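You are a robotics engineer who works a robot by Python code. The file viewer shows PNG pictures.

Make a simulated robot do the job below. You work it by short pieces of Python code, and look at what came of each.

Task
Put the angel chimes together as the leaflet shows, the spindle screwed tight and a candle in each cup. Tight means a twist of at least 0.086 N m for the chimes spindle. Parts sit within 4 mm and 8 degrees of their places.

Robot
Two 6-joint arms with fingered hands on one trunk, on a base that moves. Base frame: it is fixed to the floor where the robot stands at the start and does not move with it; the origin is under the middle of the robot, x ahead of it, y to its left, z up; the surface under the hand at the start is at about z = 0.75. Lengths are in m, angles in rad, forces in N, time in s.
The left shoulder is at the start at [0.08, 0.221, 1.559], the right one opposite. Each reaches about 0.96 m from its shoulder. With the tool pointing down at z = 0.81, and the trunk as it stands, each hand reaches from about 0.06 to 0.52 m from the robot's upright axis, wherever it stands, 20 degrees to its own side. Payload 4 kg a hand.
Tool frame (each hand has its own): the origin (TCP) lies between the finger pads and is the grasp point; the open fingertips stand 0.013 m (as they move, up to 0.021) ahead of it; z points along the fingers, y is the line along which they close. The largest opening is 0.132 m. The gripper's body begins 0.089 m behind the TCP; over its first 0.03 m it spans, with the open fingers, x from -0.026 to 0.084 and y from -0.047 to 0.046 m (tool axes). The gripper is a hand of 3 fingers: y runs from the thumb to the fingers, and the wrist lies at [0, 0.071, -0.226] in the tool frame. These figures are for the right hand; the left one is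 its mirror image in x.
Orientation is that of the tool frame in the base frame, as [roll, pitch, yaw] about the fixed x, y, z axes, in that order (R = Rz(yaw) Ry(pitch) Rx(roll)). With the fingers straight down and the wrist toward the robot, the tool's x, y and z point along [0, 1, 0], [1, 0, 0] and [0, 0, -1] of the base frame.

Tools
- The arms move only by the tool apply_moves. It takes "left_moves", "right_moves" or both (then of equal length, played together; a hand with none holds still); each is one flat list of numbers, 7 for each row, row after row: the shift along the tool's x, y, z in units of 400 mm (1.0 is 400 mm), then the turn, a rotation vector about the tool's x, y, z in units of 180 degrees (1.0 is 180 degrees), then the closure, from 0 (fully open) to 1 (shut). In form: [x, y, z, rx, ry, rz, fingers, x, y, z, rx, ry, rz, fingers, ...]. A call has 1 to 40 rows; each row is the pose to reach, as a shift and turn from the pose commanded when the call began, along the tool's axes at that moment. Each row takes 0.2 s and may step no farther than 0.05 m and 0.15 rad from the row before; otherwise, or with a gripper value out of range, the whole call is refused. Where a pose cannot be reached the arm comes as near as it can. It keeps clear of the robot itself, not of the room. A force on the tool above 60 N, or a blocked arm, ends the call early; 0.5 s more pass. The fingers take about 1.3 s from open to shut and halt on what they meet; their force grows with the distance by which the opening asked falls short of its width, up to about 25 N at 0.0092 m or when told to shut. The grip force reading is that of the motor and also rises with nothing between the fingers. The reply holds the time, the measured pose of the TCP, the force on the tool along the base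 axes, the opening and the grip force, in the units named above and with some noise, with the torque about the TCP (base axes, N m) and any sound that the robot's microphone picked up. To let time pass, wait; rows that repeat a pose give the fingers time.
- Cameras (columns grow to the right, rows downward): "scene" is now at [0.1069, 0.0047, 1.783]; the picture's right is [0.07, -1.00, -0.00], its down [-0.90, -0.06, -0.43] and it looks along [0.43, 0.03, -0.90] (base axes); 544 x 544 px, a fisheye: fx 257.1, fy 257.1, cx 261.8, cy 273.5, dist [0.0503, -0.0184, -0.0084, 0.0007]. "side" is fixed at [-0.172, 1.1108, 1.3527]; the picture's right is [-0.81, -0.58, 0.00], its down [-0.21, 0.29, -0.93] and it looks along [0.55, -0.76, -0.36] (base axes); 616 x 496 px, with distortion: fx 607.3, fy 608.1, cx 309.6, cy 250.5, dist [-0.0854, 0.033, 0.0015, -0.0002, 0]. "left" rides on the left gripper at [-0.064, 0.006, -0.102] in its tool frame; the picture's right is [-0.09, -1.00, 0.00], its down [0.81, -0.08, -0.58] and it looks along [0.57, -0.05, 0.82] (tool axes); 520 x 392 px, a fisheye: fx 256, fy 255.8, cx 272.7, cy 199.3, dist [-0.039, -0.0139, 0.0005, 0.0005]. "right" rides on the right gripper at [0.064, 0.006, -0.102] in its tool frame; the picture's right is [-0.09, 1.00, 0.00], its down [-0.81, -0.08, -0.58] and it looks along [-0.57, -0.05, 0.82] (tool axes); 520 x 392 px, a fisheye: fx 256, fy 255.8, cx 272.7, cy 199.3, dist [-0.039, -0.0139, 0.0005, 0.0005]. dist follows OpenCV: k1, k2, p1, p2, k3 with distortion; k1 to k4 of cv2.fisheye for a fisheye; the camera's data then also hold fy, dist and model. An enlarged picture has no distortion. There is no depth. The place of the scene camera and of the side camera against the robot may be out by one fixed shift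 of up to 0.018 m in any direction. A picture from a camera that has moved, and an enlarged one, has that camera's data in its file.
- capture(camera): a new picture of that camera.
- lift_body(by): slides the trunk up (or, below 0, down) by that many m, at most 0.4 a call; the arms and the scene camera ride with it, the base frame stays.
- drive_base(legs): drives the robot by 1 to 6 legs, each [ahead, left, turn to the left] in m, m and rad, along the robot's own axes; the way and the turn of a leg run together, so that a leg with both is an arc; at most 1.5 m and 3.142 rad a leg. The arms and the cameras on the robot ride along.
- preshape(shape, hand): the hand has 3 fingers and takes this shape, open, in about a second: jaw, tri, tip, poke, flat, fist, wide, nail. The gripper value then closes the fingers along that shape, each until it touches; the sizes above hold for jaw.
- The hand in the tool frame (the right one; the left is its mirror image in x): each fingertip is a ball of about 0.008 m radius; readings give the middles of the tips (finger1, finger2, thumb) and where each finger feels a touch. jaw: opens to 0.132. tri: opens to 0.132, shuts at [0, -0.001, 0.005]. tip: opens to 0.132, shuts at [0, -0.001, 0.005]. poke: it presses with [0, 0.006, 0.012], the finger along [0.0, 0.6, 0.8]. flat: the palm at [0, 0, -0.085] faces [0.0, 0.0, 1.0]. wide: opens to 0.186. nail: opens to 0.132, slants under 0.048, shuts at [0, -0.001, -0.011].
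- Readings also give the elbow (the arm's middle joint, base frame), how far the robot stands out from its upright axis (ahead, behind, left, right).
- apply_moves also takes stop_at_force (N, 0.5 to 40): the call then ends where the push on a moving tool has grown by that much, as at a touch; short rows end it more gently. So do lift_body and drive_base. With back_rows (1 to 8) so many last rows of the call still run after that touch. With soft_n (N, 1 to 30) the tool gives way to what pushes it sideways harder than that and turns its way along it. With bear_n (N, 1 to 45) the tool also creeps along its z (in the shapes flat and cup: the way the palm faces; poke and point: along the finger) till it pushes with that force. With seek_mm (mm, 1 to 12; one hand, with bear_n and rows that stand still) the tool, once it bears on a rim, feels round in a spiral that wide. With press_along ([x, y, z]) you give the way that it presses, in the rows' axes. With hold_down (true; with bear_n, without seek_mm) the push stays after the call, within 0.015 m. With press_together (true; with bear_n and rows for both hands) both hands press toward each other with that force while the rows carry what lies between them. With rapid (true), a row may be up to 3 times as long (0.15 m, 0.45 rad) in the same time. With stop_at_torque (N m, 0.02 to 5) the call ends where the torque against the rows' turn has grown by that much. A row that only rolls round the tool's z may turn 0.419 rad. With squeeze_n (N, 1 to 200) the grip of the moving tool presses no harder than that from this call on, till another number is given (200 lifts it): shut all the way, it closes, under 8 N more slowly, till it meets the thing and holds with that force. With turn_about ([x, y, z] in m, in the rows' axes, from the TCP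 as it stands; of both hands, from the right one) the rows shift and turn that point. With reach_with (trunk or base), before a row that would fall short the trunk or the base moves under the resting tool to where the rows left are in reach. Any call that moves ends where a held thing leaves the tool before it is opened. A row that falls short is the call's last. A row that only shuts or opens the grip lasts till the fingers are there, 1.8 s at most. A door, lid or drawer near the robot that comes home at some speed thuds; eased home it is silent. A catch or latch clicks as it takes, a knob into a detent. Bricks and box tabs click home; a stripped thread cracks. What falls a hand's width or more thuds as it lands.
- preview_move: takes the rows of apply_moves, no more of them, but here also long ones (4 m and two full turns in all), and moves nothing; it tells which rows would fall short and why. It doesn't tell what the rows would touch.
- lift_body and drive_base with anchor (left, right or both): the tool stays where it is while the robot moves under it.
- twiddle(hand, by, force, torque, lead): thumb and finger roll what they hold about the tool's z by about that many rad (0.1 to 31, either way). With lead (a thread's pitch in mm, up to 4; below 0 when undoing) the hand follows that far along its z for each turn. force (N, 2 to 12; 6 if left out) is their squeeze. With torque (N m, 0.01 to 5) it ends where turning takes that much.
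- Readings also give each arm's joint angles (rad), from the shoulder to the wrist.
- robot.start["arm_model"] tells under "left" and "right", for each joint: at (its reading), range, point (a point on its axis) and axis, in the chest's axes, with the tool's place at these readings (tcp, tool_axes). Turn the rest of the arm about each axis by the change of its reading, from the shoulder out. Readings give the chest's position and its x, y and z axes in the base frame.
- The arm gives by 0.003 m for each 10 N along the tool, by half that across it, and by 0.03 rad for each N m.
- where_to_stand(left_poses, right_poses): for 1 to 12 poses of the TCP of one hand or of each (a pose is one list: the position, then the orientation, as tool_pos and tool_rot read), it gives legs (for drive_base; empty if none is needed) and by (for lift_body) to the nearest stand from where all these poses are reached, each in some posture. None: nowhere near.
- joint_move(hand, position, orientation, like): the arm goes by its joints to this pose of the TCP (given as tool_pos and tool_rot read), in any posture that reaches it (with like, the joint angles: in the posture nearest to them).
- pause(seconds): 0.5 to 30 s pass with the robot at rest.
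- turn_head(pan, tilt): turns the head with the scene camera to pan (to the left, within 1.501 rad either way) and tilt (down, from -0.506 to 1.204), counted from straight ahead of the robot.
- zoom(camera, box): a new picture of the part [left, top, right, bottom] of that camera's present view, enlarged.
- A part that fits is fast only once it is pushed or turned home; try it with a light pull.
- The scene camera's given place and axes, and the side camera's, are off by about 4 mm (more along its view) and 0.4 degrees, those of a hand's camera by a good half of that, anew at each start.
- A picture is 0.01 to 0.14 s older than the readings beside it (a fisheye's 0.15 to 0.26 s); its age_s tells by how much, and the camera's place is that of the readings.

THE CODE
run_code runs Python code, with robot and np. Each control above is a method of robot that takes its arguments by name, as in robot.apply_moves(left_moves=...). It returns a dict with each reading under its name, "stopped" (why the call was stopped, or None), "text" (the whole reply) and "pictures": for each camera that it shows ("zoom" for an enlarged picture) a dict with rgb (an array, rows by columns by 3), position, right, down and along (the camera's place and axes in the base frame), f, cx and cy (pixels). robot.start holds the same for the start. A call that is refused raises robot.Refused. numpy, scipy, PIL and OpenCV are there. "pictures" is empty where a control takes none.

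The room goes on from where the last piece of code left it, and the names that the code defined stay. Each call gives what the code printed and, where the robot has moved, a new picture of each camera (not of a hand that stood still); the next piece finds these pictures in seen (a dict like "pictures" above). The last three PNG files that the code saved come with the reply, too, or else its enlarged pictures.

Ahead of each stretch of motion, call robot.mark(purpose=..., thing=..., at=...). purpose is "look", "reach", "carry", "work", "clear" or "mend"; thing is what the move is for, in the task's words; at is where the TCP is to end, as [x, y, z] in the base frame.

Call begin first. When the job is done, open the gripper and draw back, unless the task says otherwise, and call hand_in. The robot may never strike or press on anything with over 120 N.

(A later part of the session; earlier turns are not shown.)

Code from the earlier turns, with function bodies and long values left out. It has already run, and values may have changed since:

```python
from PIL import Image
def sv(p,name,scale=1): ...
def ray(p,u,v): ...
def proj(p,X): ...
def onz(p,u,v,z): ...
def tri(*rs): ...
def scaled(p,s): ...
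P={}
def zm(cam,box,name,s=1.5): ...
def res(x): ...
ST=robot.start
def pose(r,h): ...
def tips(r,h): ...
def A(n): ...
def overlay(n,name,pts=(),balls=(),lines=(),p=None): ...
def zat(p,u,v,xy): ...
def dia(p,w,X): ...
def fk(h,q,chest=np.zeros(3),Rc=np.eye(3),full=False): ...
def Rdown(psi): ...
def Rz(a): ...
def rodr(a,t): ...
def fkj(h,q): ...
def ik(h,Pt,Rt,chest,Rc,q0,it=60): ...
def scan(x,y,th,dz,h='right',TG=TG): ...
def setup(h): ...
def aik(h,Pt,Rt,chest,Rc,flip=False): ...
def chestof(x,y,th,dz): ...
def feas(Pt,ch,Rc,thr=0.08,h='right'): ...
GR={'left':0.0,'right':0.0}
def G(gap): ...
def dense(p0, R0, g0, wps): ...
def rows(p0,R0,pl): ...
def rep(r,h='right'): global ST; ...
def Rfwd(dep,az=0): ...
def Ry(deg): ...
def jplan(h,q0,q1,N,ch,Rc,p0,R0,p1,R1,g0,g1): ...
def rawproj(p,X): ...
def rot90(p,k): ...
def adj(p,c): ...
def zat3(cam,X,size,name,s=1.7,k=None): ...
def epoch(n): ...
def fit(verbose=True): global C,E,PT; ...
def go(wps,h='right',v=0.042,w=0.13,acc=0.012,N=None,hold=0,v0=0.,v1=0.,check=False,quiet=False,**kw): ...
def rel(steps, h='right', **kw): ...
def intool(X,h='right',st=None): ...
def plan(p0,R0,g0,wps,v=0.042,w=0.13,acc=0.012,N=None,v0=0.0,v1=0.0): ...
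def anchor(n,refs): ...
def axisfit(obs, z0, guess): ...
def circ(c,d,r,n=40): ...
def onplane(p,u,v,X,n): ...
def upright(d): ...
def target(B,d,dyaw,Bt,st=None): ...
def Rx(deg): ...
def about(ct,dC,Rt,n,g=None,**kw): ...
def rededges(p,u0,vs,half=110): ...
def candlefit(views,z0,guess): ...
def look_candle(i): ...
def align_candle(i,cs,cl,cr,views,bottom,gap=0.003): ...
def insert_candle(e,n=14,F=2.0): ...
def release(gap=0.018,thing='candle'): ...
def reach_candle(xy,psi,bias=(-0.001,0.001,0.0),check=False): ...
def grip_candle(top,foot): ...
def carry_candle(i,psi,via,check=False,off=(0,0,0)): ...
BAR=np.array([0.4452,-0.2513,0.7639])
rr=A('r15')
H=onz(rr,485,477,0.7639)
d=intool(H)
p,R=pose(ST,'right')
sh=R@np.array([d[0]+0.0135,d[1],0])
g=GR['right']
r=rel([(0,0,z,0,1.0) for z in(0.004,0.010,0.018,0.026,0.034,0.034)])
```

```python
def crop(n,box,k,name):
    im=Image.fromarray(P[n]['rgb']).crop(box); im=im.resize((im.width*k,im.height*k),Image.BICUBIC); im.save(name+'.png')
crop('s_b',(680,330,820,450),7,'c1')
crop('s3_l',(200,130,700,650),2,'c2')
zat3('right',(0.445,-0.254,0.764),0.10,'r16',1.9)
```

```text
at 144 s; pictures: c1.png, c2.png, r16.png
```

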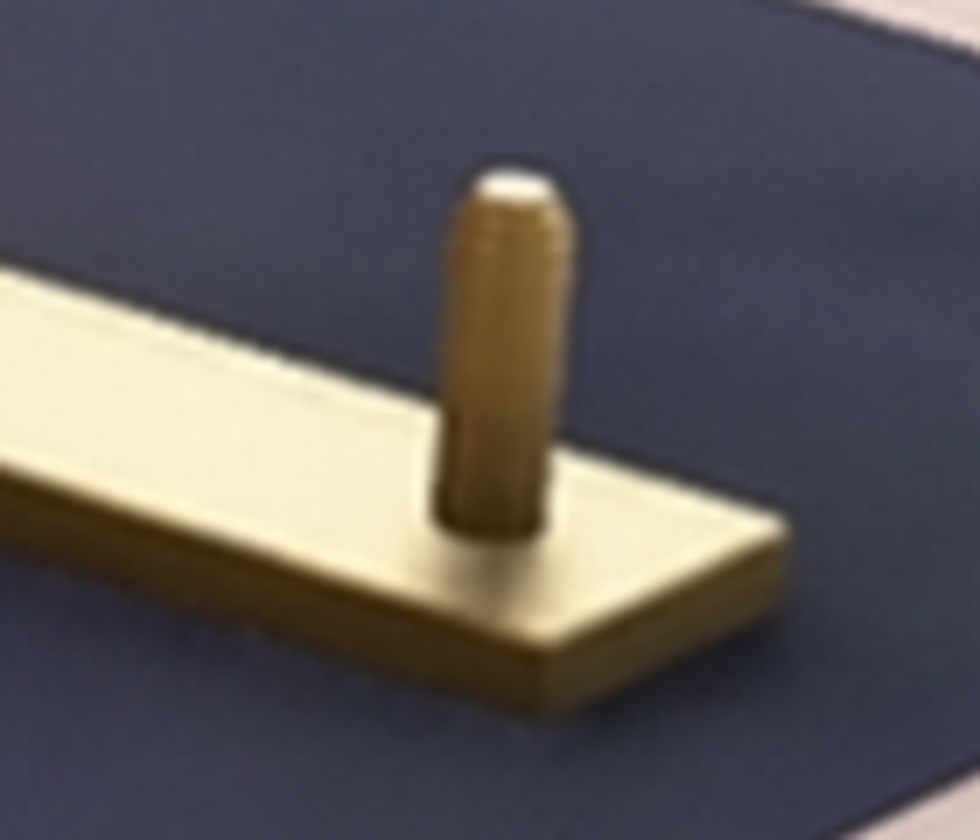

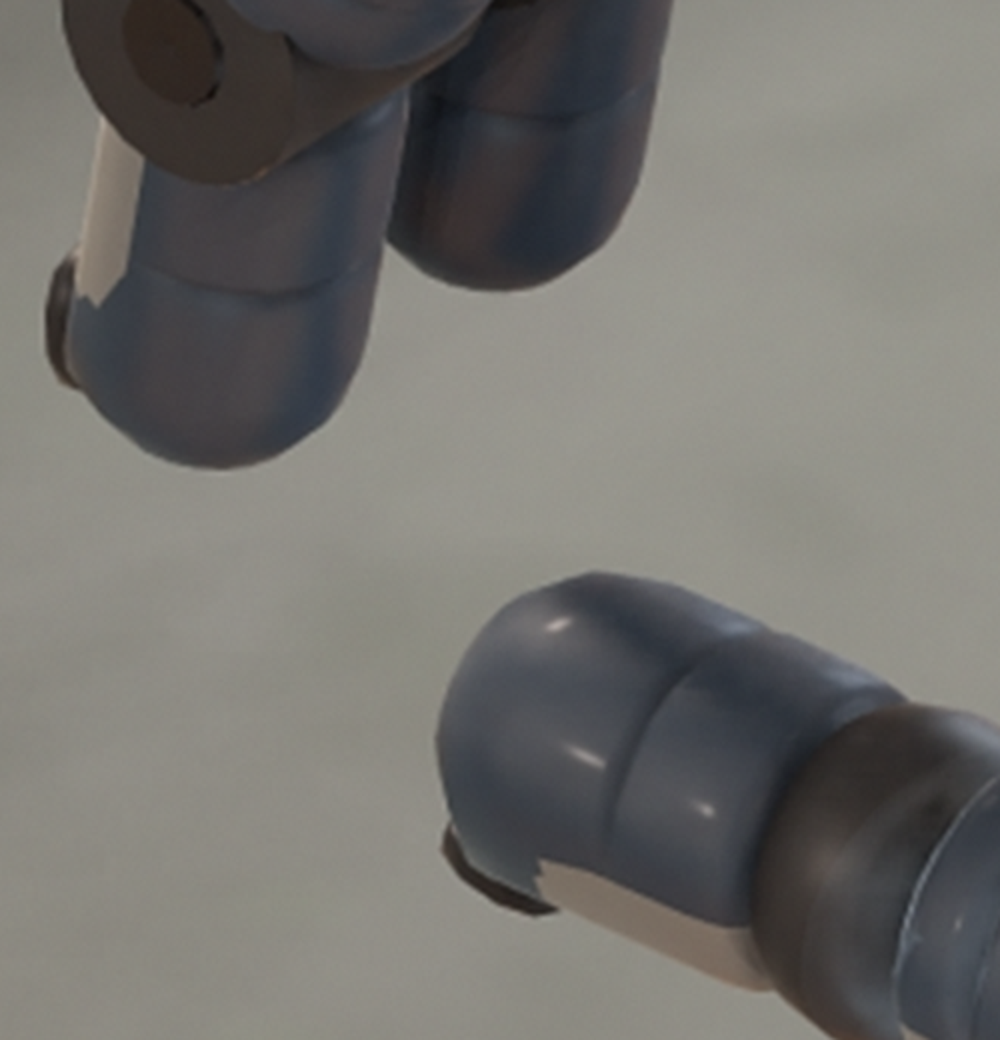

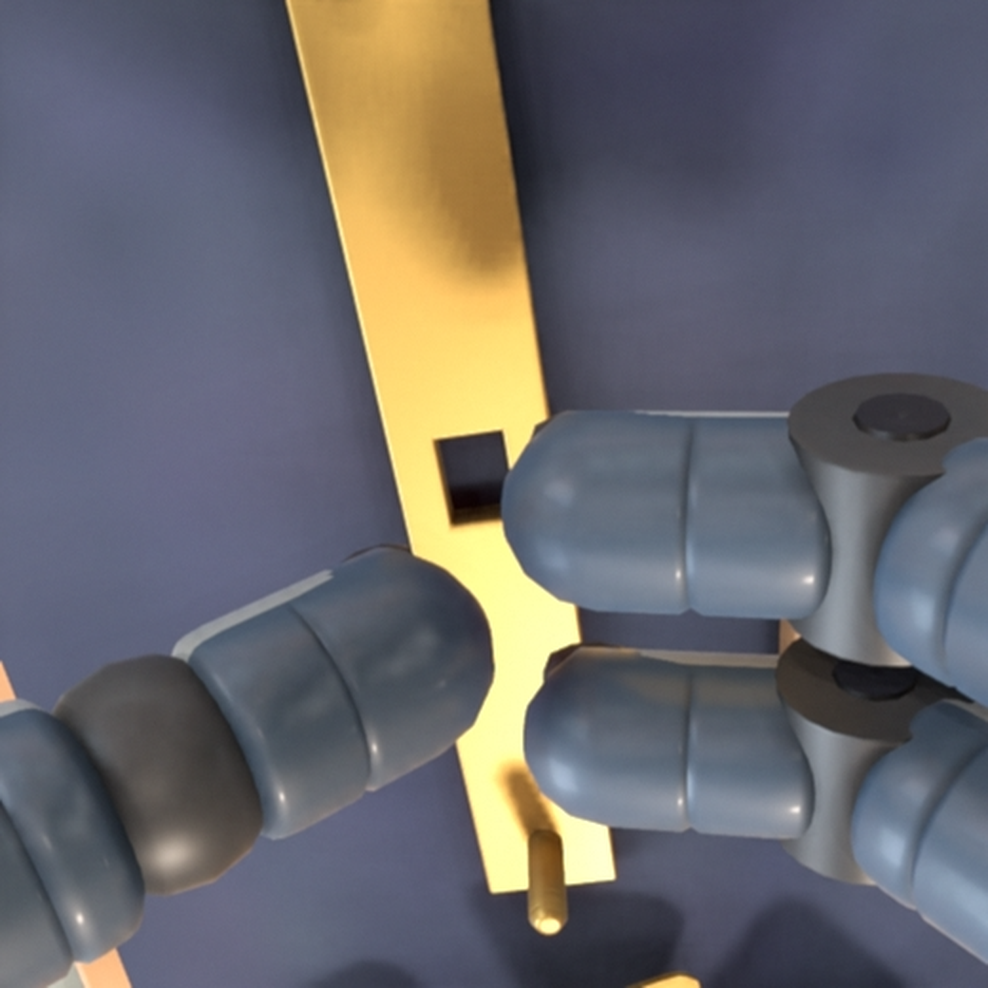

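```python
print('outer',tri(ray(A('s_b'),360,693),ray(A('h_c'),73,763)),'inner',tri(ray(A('s_b'),356,671),ray(A('h_c'),91,751)))
print('outer bottom',zat(A('s_b'),362,712,tri(ray(A('s_b'),360,693),ray(A('h_c'),73,763))[0]))
print('FR outer',tri(ray(A('r14'),12,117),ray(A('h_c'),703,905)),'inner',tri(ray(A('r14'),68,168),ray(A('h_c'),688,888)))
zat3('right',(0.39,-0.245,0.764),0.11,'r17',1.9)
crop('s_b',(250,560,500,730),4,'c1'); crop('s_a',(0,440,200,600),4,'c2')
```

```text
outer (array([ 0.3933, -0.0166,  0.7581]), [np.float64(0.1), np.float64(0.1)]) inner (array([ 0.3991, -0.0249,  0.7596]), [np.float64(0.0), np.float64(0.0)])
outer bottom (np.float64(0.7527403106061796), np.float64(0.0006555505755277214))
FR outer (array([ 0.3454, -0.3115,  0.7568]), [np.float64(0.6), np.float64(0.6)]) inner (array([ 0.3533, -0.306 ,  0.7556]), [np.float64(0.0), np.float64(0.0)])
at 144 s; pictures: r17.png, c1.png, c2.png
```

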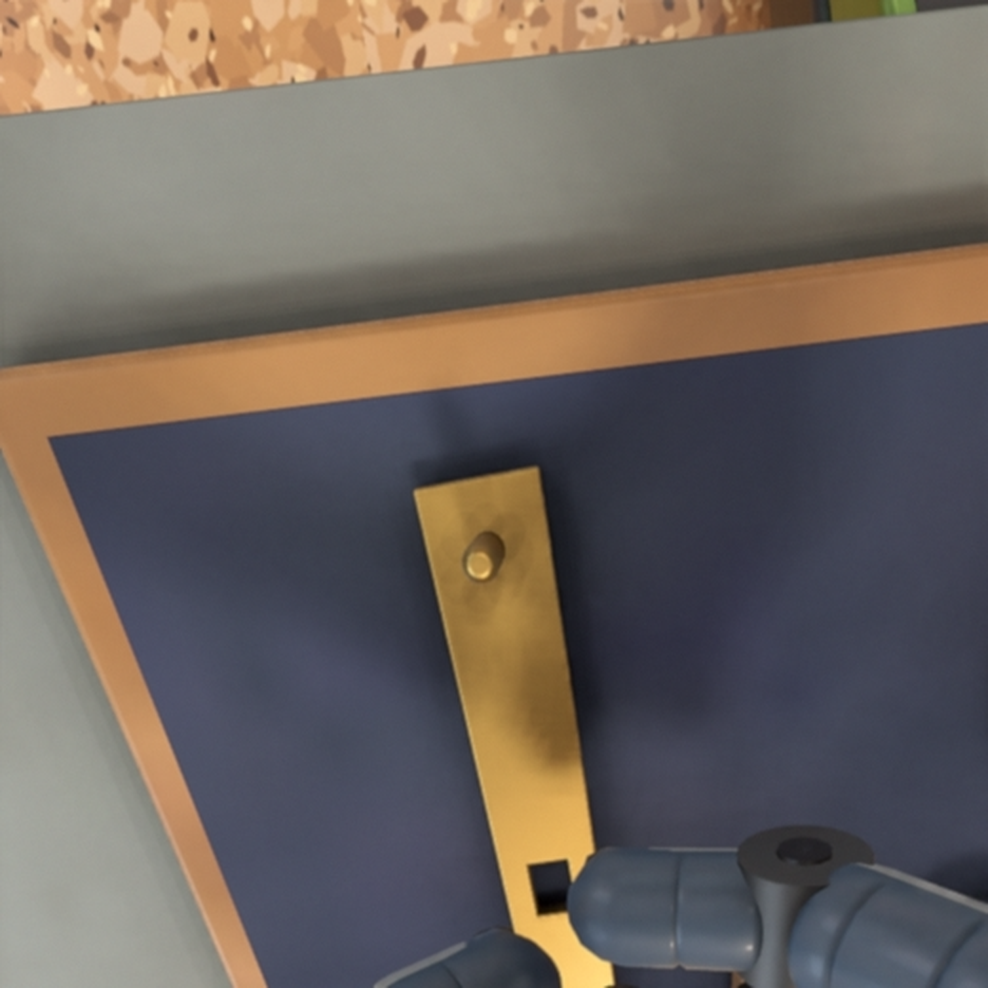

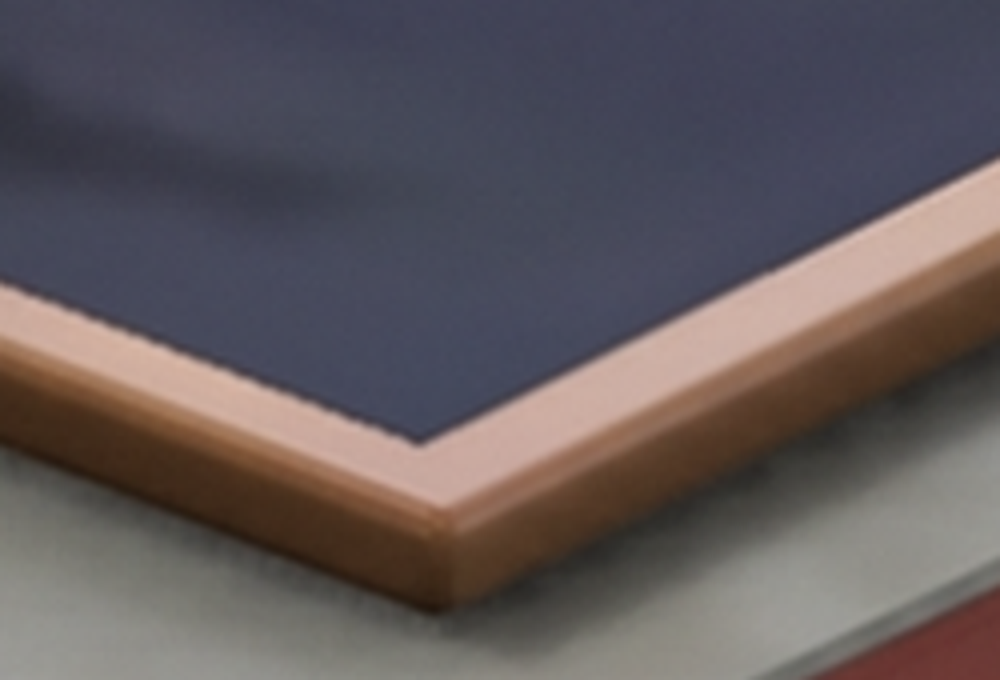

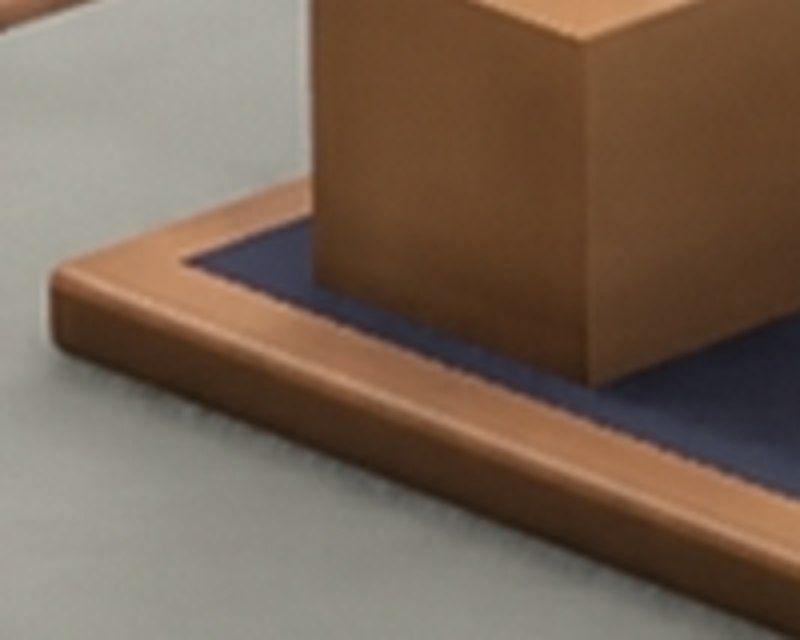

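```python
rr=A('r17'); pinB=onz(rr,479,565,0.7786); ca=onz(rr,415,491,0.7639); cb=onz(rr,539,467,0.7639); H=onz(A('r16'),473,477,0.7639)
e0=onz(rr,0,371,0.7600); e1=onz(rr,988,247,0.7600); t0=onz(rr,0,116,0.753); t1=onz(rr,988,5,0.753)
ed=(e1-e0)/np.linalg.norm(e1-e0); OUT=np.array([-ed[1],ed[0],0]); print('edge dir',np.degrees(np.arctan2(ed[1],ed[0])),OUT)
bd=(ca+cb)/2-H; print('pinB',pinB,'H',H,'bar dir',np.degrees(np.arctan2(bd[1],bd[0])),np.linalg.norm(bd))
print('hole to tray edge',(e0-H)@OUT,'table strip',(t0-e0)@OUT,(t1-e1)@OUT)
ch=np.array(ST['chest position']); Rc=np.array(ST['chest axes']).T
for X in(pinB,pinB+0.08*OUT): print(aik('right',X,Rdown(80),ch,Rc))
```

```text
edge dir 80.50107088515634 [-0.9863  0.165   0.    ]
pinB [ 0.3834 -0.2488  0.7786] H [ 0.4394 -0.2551  0.7639] bar dir 173.36068351018852 0.0653171184659173
hole to tray edge 0.0833511126190176 table strip 0.024456626977736186 0.022103447055990127
(array([ 0.6645, -0.273 ,  0.    ,  1.902 , -0.6309, -1.3159, -1.9913]), np.float64(0.6635895283296238))
(array([ 0.8427, -0.4539,  0.    ,  2.0321, -0.5852, -1.1724, -2.115 ]), np.float64(0.5335276942463794))
at 144 s; pictures: none, as the robot has not moved
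```

```python
Rg=Rdown(81); pg=np.r_[pinB[:2],0.7785]-Rg@[0.006,0,0]
robot.mark(purpose='mend',thing='bell bar',at=[float(x) for x in pg])
r=go([(np.r_[pg[:2],0.815],Rg,0.3)],v=0.03)
r=robot.preshape(shape='tip',hand='right'); GR['right']=0; rep(r)
r=go([(np.r_[pg[:2],0.805],Rg,G(0.024),0.003),(pg,Rg,G(0.024))],v=0.02,hold=2); print(r['right_fingertips'])
zat3('right',pinB,0.07,'r18',1.7); print(intool(pinB))
```

```text
t=146.3 stop=None right p=[ 0.3889 -0.2504  0.8163] psi=81.1 z=[-0.0007  0.0017 -1.    ] F=[-0.4, 0.1, 1.0] M=[0.0, 0.0, -0.01] gap=0.0889 gf=0.1 q=[0.674, -0.269, 0.0, 2.016, -0.606, -1.396, -2.082]
   | right joints allow a turn about the tool's z of: [0.873, -0.698]
t=147.2 stop=None right p=[ 0.389  -0.2505  0.8163] psi=81.1 z=[-0.0007  0.0017 -1.    ] F=[0.0, 0.4, -0.3] M=[0.01, -0.01, 0.03] gap=0.1317 gf=0.0 q=[0.674, -0.269, 0.0, 2.014, -0.607, -1.396, -2.082]
t=150.4 stop=None right p=[ 0.3887 -0.2505  0.779 ] psi=81.1 z=[-0.0009  0.0006 -1.    ] F=[-0.5, 0.6, 0.6] M=[0.0, 0.0, -0.03] gap=0.025 gf=0.0 q=[0.672, -0.267, 0.0, 1.904, -0.621, -1.307, -2.016]
   | left_mean force: [0.1, 0.15, 0.0] | right_mean force: [0.16, 0.0, -0.17] | right joints allow a turn about the tool's z of: [1.047, -0.698]
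[[0.0119, 0.0204, 0.0051], [-0.0117, 0.0201, 0.0056], [-0.0003, -0.0208, 0.0044]]
[0.0055 0.0008 0.0004]
at 150 s; pictures: scene, right, side, r18.png
```

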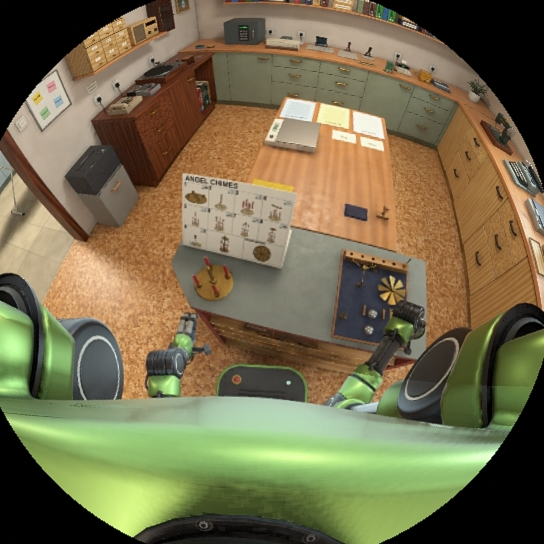

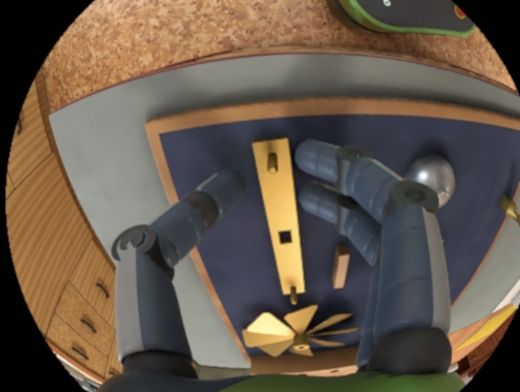

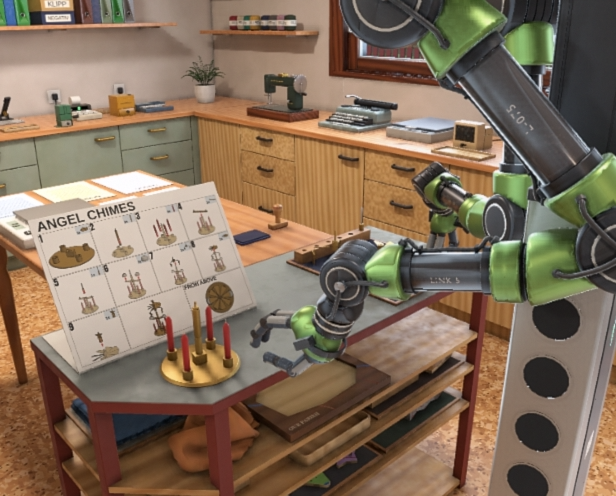

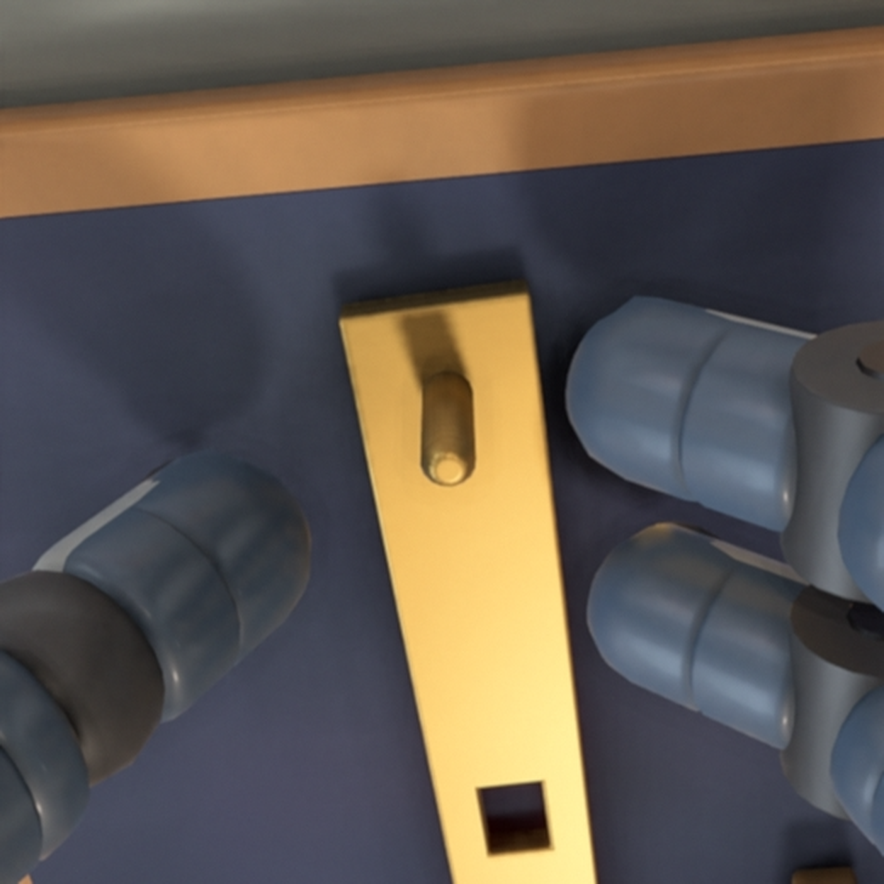

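```python
X=onz(A('r18'),449,468,0.7786); print(X,intool(X))
r=rel([(0,0,-0.0015,0,G(0.016)),(0,0,-0.0015,0,1.0)],squeeze_n=4); print(r['right_fingertips'])
t=r.get('right_touch')
if t and t[0] and t[2]:
    p,R=pose(ST,'right'); pe=p+0.071*OUT+[0,0,0.0005]
    robot.mark(purpose='mend',thing='bell bar',at=[float(x) for x in pe])
    r=go([(pe,R,1.0)],v=0.012,acc=0.005,hold=1); print(r['right_fingertips'])
zat3('right',pose(ST,'right')[0]+[0.02,0,-0.015],0.13,'r19',1.9)
```

```text
[ 0.3837 -0.2484  0.7786] [0.0053 0.0013 0.0004]
t=152.1 stop=None right p=[ 0.3896 -0.2517  0.7777] psi=81.1 z=[-0.0007  0.0017 -1.    ] F=[-0.7, 1.1, 0.5] M=[-0.01, -0.01, -0.01] gap=0.0003 gf=4.3 q=[0.674, -0.267, 0.0, 1.899, -0.621, -1.304, -2.014]
   | right_touch: [[0.0085, -0.0006, 0.005], -, [0.0061, -0.0039, 0.0039]] | right joints allow a turn about the tool's z of: [1.047, -0.698]
[[0.0124, 0.0055, 0.0052], [-0.0121, 0.0056, 0.0037], [0.0, -0.0088, 0.0041]]
t=154.0 stop=None right p=[ 0.3298 -0.241   0.7749] psi=81.0 z=[ 0.0002  0.0016 -1.    ] F=[0.2, 0.4, 0.4] M=[0.02, 0.0, -0.03] gap=0.0003 gf=3.3 q=[0.796, -0.405, 0.0, 1.998, -0.59, -1.203, -2.096]
   | right_touch: [[0.0084, 0.0, 0.0049], -, [0.0056, -0.0029, 0.0042]] | right hand out of reach, approached as far as the arm can: row 8 (row 8: the arm would meet the robot's body; short by 0.008 m and 0.0 rad) | right joints allow a turn about the tool's z of: [1.222, 0.0]
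[[0.0119, 0.0061, 0.0061], [-0.0121, 0.0056, 0.0037], [-0.0005, -0.0084, 0.0038]]
at 154 s; pictures: scene, right, side, r19.png
```

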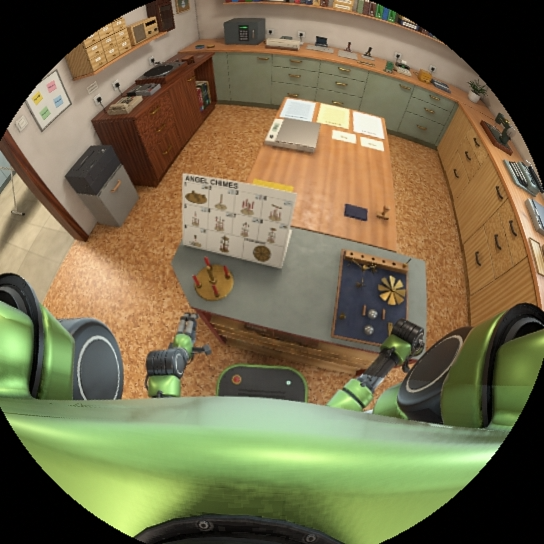

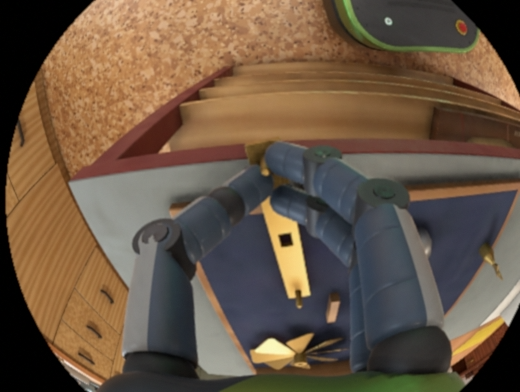

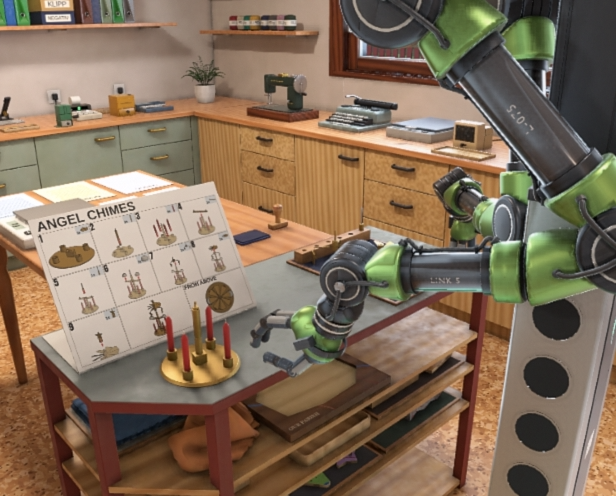

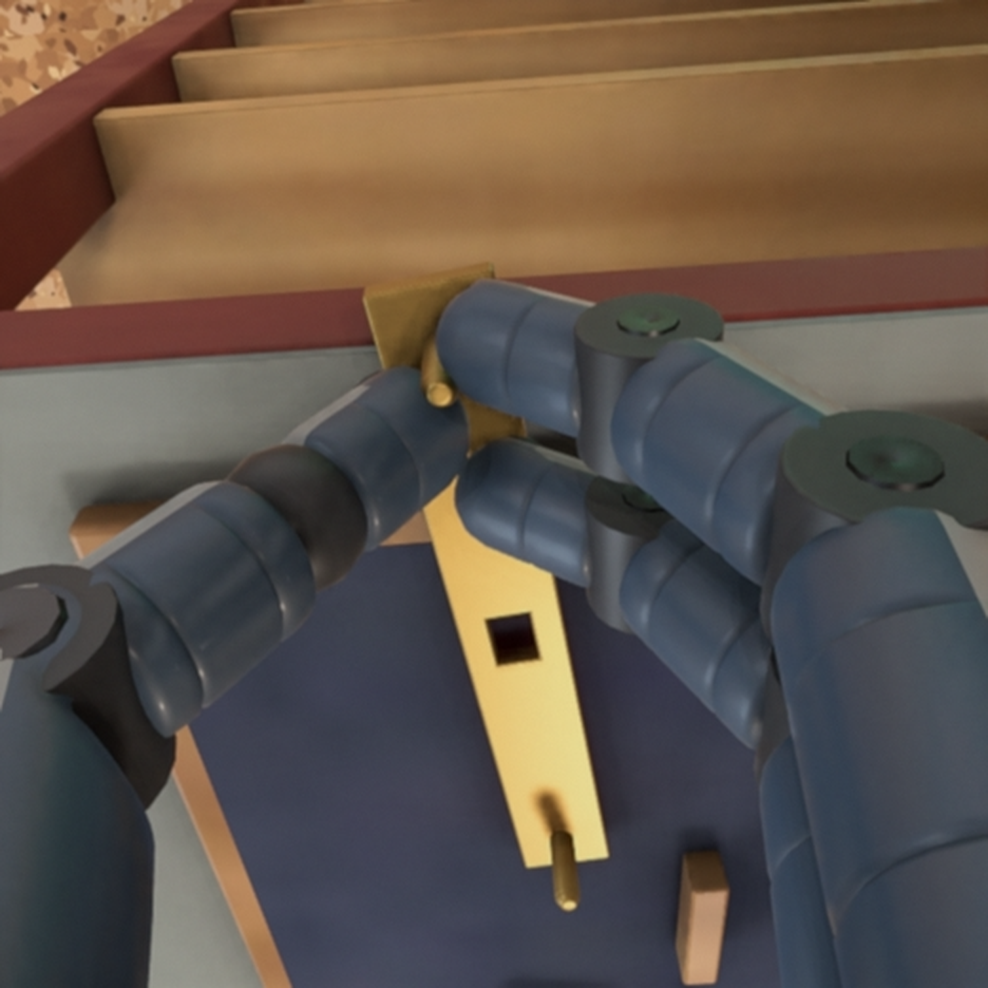

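```python
rr=A('r19'); c=np.array([onz(rr,u,v,0.7639) for u,v in[(364,297),(494,274),(608,857),(527,868)]]); e=np.roll(c,-1,0)-c
print(c.mean(0),np.linalg.norm(e,axis=1),np.degrees(np.arctan2(e[:,1],e[:,0])))
H=onz(rr,514,638,0.7639); bd=(c[0]+c[1]-c[2]-c[3]); bd/=np.linalg.norm(bd); ba=np.degrees(np.arctan2(bd[1],bd[0])); print(H,ba,'hole to edge',(e0-H)@OUT,(onz(rr,120,512,0.76)-H)@OUT)
L=(e0-H)@OUT+0.0215; pg=H+bd*L; pg[2]=0.7670; Rg=Rdown(ba-90); print(L,pg)
p,R=pose(ST,'right')
pl=go([(np.r_[pg[:2],p[2]],Rg,G(0.03),0.002),(pg,Rg,G(0.03)),(pg+[0,0,0.06],Rg,G(0.03),0)],v=0.008,check=True)
```

```text
[ 0.3793 -0.2432  0.7639] [0.0175 0.1334 0.0176 0.1341] [ 85.8854  -2.979  -91.6825 176.9792]
[ 0.3781 -0.243   0.7639] 177.0000632707729 hole to edge 0.02085408546458985 0.029937346334419676
0.04235408546458985 [ 0.3358 -0.2408  0.767 ]
10 rows; margins [0.58, 0.59, 0.58, 0.55, 0.53, 0.51, 0.49, 0.46, 0.44, 0.43]
right hand would fall short: row 2, 3, 4, 5, 6, 7, 8, 9, 10 (row 2: the arm would meet the robot's body; short by 0.005 m and 0.087 rad; the last pose is in reach with the trunk moved by -0.05 m; with reach_with the robot looks for a place from which the rows are in reach)
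at 154 s; pictures: scene, side
```

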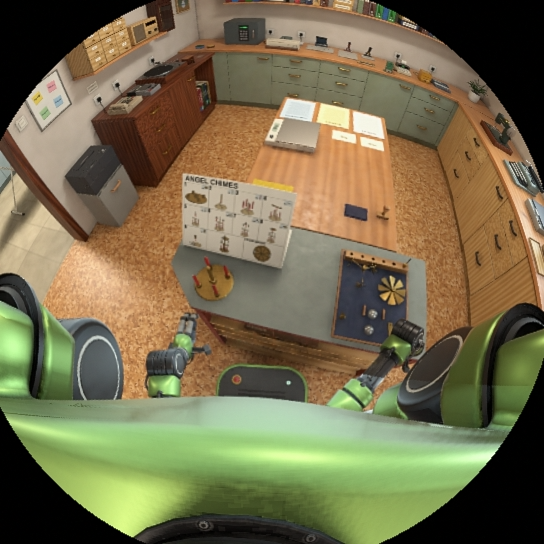

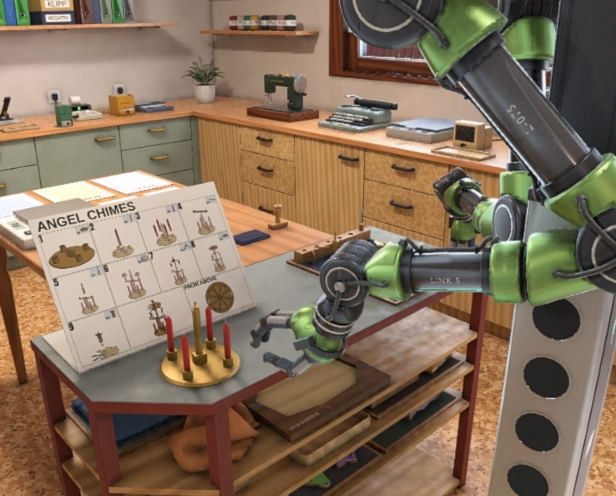

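```python
pg=H+bd*0.0425; pg[2]=0.7670
for psi in(84,83,82,81):
    Rg=Rdown(psi); print(psi); pl=go([(np.r_[pg[:2],p[2]],Rg,G(0.03),0.002),(pg,Rg,G(0.03),0),(pg+[0.004,0,0.02],Rg,G(0.03),0.005),(pg+[0.05,0,0.08],Rg,G(0.03),0)],v=0.01,check=True)
```

```text
84
13 rows; margins [0.58, 0.59, 0.6, 0.57, 0.55, 0.54, 0.52, 0.51, 0.5, 0.49, 0.48, 0.46, 0.46]
every row is in reach
83
13 rows; margins [0.59, 0.59, 0.6, 0.58, 0.55, 0.54, 0.52, 0.51, 0.5, 0.49, 0.48, 0.47, 0.46]
every row is in reach
82
13 rows; margins [0.59, 0.59, 0.6, 0.58, 0.56, 0.54, 0.53, 0.51, 0.5, 0.49, 0.48, 0.47, 0.46]
every row is in reach
81
13 rows; margins [0.59, 0.6, 0.61, 0.58, 0.56, 0.54, 0.53, 0.52, 0.5, 0.49, 0.48, 0.47, 0.47]
every row is in reach
at 154 s; pictures: scene, side
```

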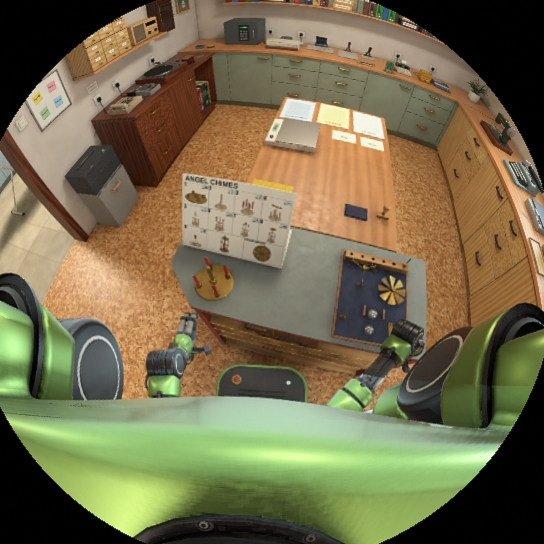

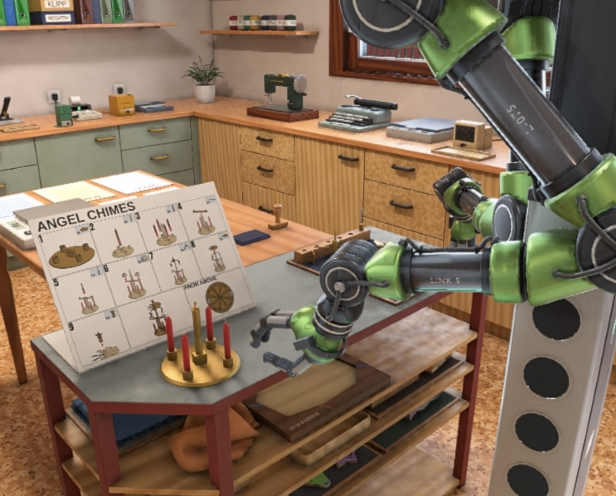

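```python
import inspect
print(ST.keys())
print(pose(ST,'right'), GR, H, bd)
```

```text
dict_keys(['stopped', 'text', 'time', 'left_tool_pos', 'left_tool_rot', 'left_ft_force', 'left_moment', 'left_finger_gap', 'left_gripper_force', 'left_shape', 'left_fingertips', 'left_joint angles', 'left_elbow', 'right_tool_pos', 'right_tool_rot', 'right_ft_force', 'right_moment', 'right_finger_gap', 'right_gripper_force', 'right_shape', 'right_fingertips', 'right_touch', 'right_joint angles', 'right_elbow', 'right hand out of reach, approached as far as the arm can', "right joints allow a turn about the tool's z of", 'trunk travel left (down, up)', 'robot x, y, heading', 'stands out', 'chest position', 'chest axes', 'head pan, tilt', 'pictures'])
(array([ 0.3298, -0.241 ,  0.7749]), array([[-0.9876,  0.1569,  0.0002],
       [ 0.1569,  0.9876,  0.0016],
       [ 0.    ,  0.0016, -1.    ]])) {'left': 0.9, 'right': np.float64(1.0)} [ 0.3781 -0.243   0.7639] [-0.9986  0.0523  0.    ]
at 154 s; pictures: none, as the robot has not moved
```

```python
from PIL import Image
for c in ['scene','right','side']:
    r=robot.capture(camera=c)
    Image.fromarray(r['pictures'][c]['rgb']).save(f'now_{c}.png')
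print(ST['text'])
```

```text
time: 154.0
left_tool_pos: [0.3921, 0.4442, 0.8603]
left_tool_rot: [2.09, 0.001, 1.575]
left_ft_force: [-0.7, -0.4, -0.5]
left_moment: [0.0, 0.03, -0.01]
left_finger_gap: 0.0121
left_gripper_force: 0.1
left_shape: jaw
left_fingertips: [[-0.0114, 0.0148, 0.0055], [0.0115, 0.0149, 0.0051], [-0.0002, -0.0169, 0.0037]]
left_joint angles: [0.173, -0.918, 0.0, 2.307, 0.07, -1.044, -0.197]
left_elbow: [-0.0945, 0.387, 1.1313]
right_tool_pos: [0.3298, -0.241, 0.7749]
right_tool_rot: [3.14, 0.0, 2.984]
right_ft_force: [0.2, 0.4, 0.4]
right_moment: [0.02, 0.0, -0.03]
right_finger_gap: 0.0003
right_gripper_force: 3.3
right_shape: tip
right_fingertips: [[0.0119, 0.0061, 0.0061], [-0.0121, 0.0056, 0.0037], [-0.0005, -0.0084, 0.0038]]
right_touch: [[0.0084, 0.0, 0.0049], -, [0.0056, -0.0029, 0.0042]]
right_joint angles: [0.796, -0.405, 0.0, 1.998, -0.59, -1.203, -2.096]
right_elbow: [0.0991, 0.0732, 1.0297]
right hand out of reach, approached as far as the arm can: row 8 (row 8: the arm would meet the robot's body; short by 0.008 m and 0.0 rad)
right joints allow a turn about the tool's z of: [1.222, 0.0]
trunk travel left (down, up): [-0.644, 0.196]
robot x, y, heading: [0.0957, 0.2123, 0.007]
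stands out: [0.316, 0.29, 0.304, 0.511]
chest position: [0.097, 0.2136, 1.392]
chest axes: [[1.0, 0.0059, 0.0002], [-0.0059, 1.0, 0.0001], [-0.0002, -0.0001, 1.0]]
head pan, tilt: [0.068, 1.117]
at 154 s; pictures: now_scene.png, now_right.png, now_side.png
```

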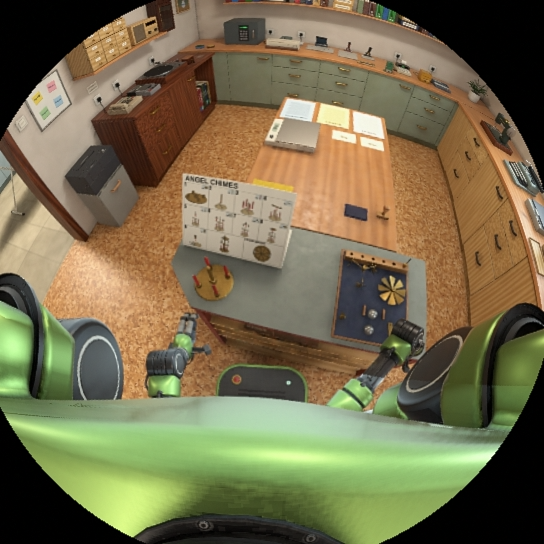

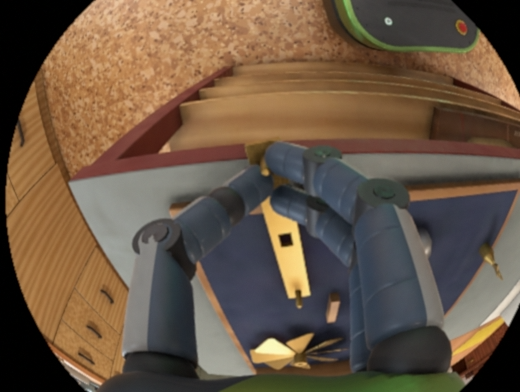

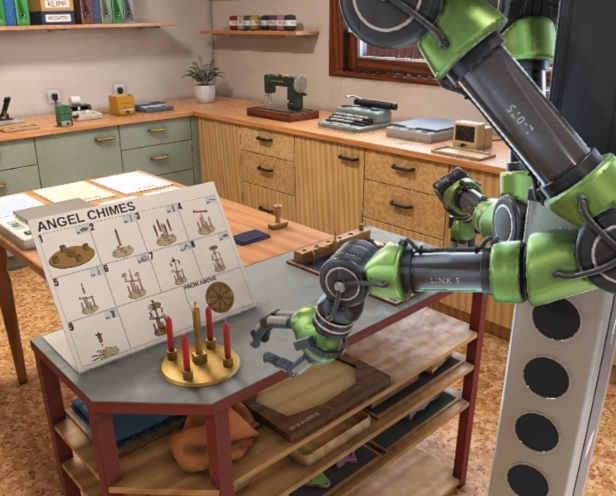

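```python
pg=H+bd*0.0425; pg[2]=0.766
robot.mark(purpose='reach',thing='bell bar',at=[float(x) for x in pg])
r=rel([(0,0,0,0,G(0.032))])
print(r.get('right_touch'))
r=go([(pg+[0,0,0.005],Rdown(84),G(0.032)),(pg,Rdown(84),G(0.032))],v=0.004,hold=1,stop_at_force=3)
print(r['right_fingertips'],r.get('right_touch'))
zat3('right',pg+[0.01,0,-0.005],0.11,'b1'); zat3('scene',pg+[0.02,0,-0.005],0.16,'b2')
```

```text
t=155.6 stop=None right p=[ 0.3296 -0.2411  0.7747] psi=81.1 z=[-0.0009  0.0006 -1.    ] F=[-0.4, 0.4, 0.6] M=[-0.02, -0.01, 0.02] gap=0.033 gf=0.0 q=[0.794, -0.405, 0.0, 1.998, -0.59, -1.203, -2.096]
   | left_mean force: [-0.12, -0.08, 0.14] | right_mean force: [0.1, -0.03, 0.34] | right joints allow a turn about the tool's z of: [1.222, 0.0]
None
t=156.8 stop=None right p=[ 0.3353 -0.2408  0.7694] psi=83.7 z=[ 0.0032  0.0013 -1.    ] F=[0.3, -0.2, -0.5] M=[-0.04, 0.01, 0.01] gap=0.0322 gf=0.1 q=[0.791, -0.403, 0.0, 1.977, -0.576, -1.159, -2.122]
   | right joints allow a turn about the tool's z of: [1.222, 0.0]
[[0.0122, 0.0247, 0.0051], [-0.0117, 0.0229, 0.0058], [0.0006, -0.0251, 0.004]] None
at 157 s; pictures: scene, right, side, b1.png, b2.png
```

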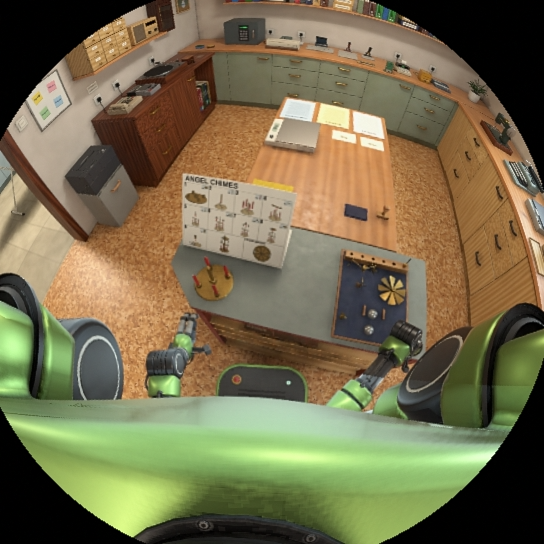

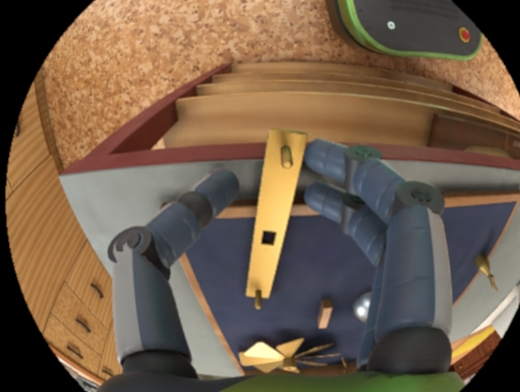

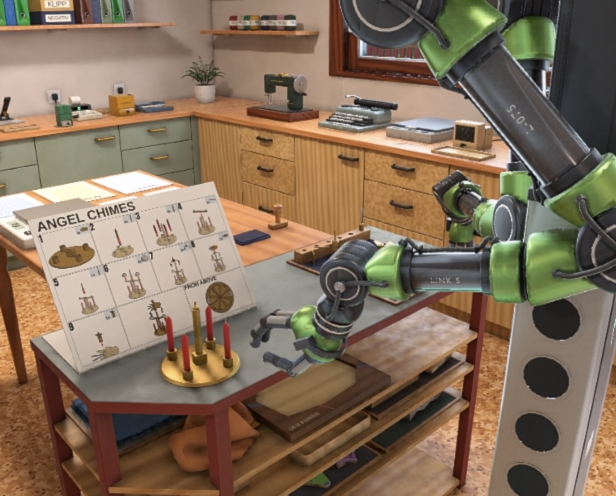

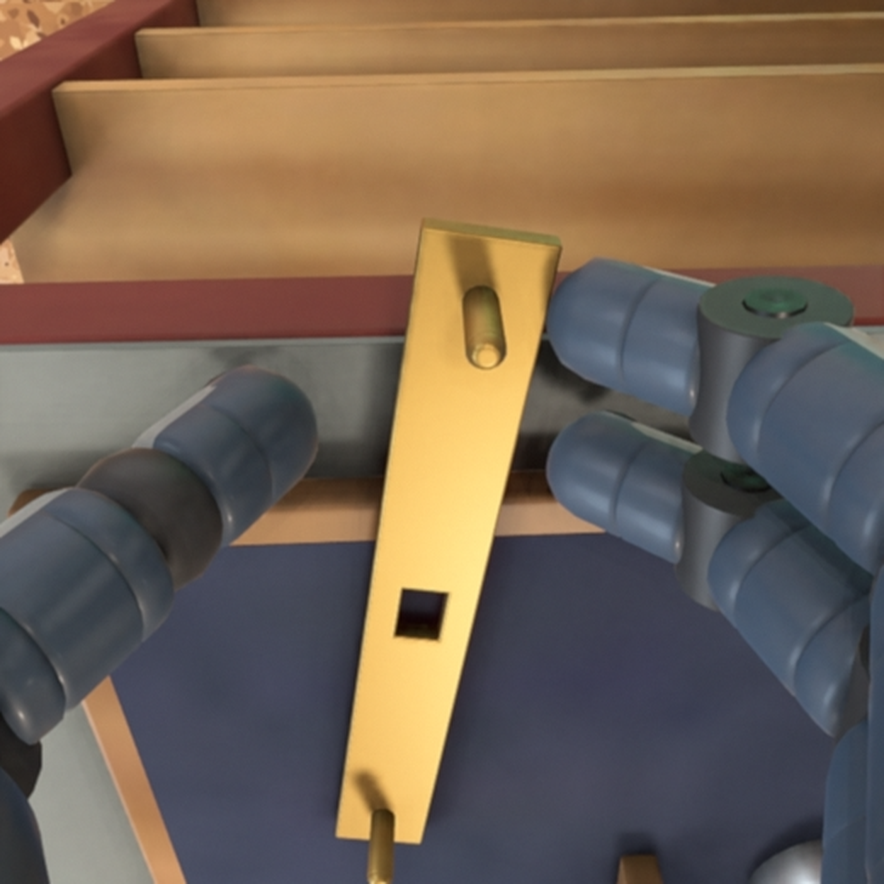

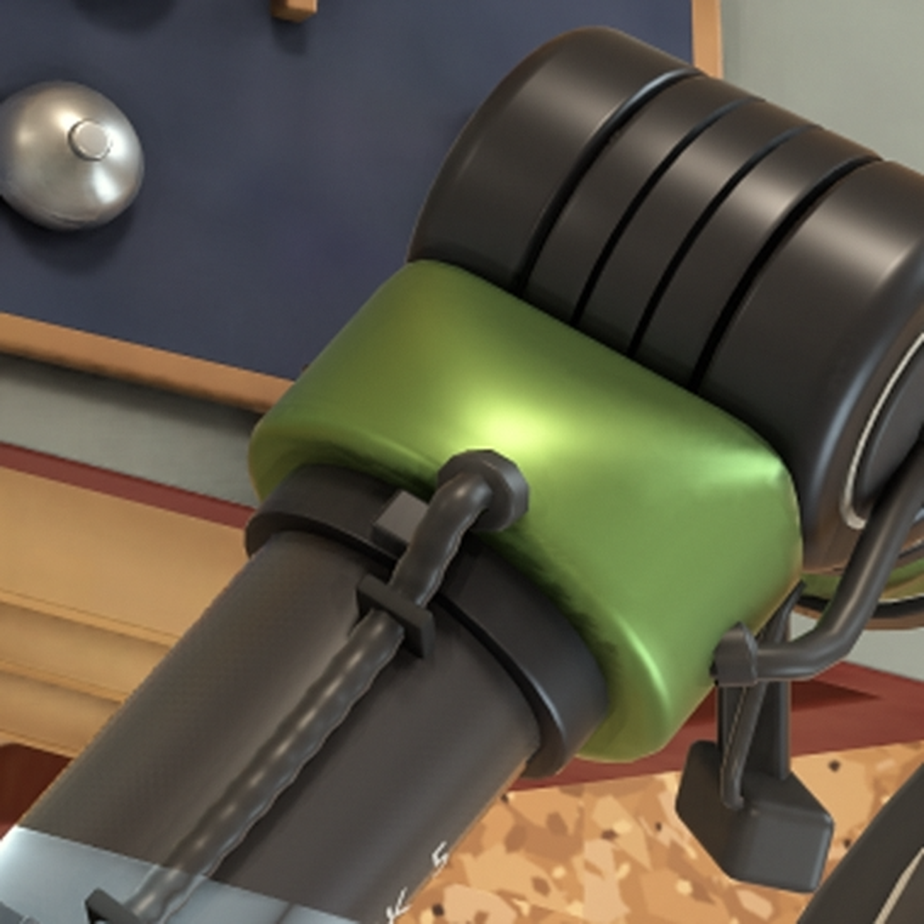

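```python
p=A('b1')
cs=[onz(p,u,v,0.7639) for u,v in [(424,227),(559,246),(337,837),(421,843),(421,614)]]
for c in cs: print(np.round(c,4),np.round(intool(c),4))
n_=(cs[0]+cs[1])/2; f_=(cs[2]+cs[3])/2; print(np.linalg.norm(n_-f_),np.linalg.norm(cs[0]-cs[1]),np.degrees(np.arctan2(*(n_-f_)[1::-1])))
for t in tips(ST,'right'): print(t, proj(p,t), (t-e0)@OUT)
```

```text
[ 0.3113 -0.2358  0.7639] [0.0244 0.0024 0.0054]
[ 0.3171 -0.2201  0.7639] [0.0204 0.0186 0.0055]
[ 0.4319 -0.2799  0.7639] [-0.1003 -0.0284  0.0058]
[ 0.4376 -0.2637  0.7639] [-0.1042 -0.0116  0.0058]
[ 0.3744 -0.2499  0.7639] [-0.0398 -0.0048  0.0056]
0.1283115418137588 0.016731398078514925 159.9871562930478
[ 0.3259 -0.2149  0.7643] [608.3883 304.5734] 0.03526948624681128
[ 0.3495 -0.2193  0.7637] [592.3885 457.3768] 0.011304180076590824
[ 0.332  -0.2657  0.7654] [242.1075 419.4388] 0.02089377645890998
at 157 s; pictures: none, as the robot has not moved
```

```python
cs=[onz(p,u,v,0.761) for u,v in [(424,227),(559,246),(337,837),(421,843),(421,614)]]
n_=(cs[0]+cs[1])/2; f_=(cs[2]+cs[3])/2; H=cs[4]; bd=(n_-f_)/np.linalg.norm(n_-f_); print(H,(n_+f_)/2,bd,np.linalg.norm(n_-f_),(H-e0)@OUT)
# tray edge as seen now
for u,v in [(300,479),(540,471),(100,487)]:
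    X=onz(p,u,v,0.758); print('edge',X,(X-e0)@OUT)
for psi in (70,74,78):
  for s in (0.042,0.044):
    pg=H+bd*s; pg[2]=0.7655; R=Rdown(psi)
    print(psi,s,pg,[round(float((pg+R@np.array(t)-e0)@OUT),4) for t in [(-0.012,0.024,0),(-0.012,0.017,0),(0,-0.025,0)]])
pg=H+bd*0.043; pg[2]=0.7655
go([(pg,Rdown(72),G(0.032))],v=0.003,check=True);
```

```text
[ 0.3771 -0.2505  0.761 ] [ 0.3772 -0.2505  0.761 ] [-0.9396  0.3422  0.    ] 0.13182854569307856 -0.021123890844097708
edge [ 0.3482 -0.2632  0.758 ] 0.005340785088473192
edge [ 0.3544 -0.227   0.758 ] 0.0052042181788386896
edge [ 0.3432 -0.2938  0.758 ] 0.005204000821984392
70 0.042 [ 0.3376 -0.2361  0.7655] [0.004, 0.0053, 0.0247]
70 0.044 [ 0.3358 -0.2355  0.7655] [0.006, 0.0072, 0.0267]
74 0.042 [ 0.3376 -0.2361  0.7655] [0.0055, 0.0063, 0.023]
74 0.044 [ 0.3358 -0.2355  0.7655] [0.0075, 0.0083, 0.025]
78 0.042 [ 0.3376 -0.2361  0.7655] [0.0071, 0.0074, 0.0213]
78 0.044 [ 0.3358 -0.2355  0.7655] [0.0091, 0.0094, 0.0232]
3 rows; margins [0.61, 0.62, 0.63]
every row is in reach
at 157 s; pictures: scene, side
```

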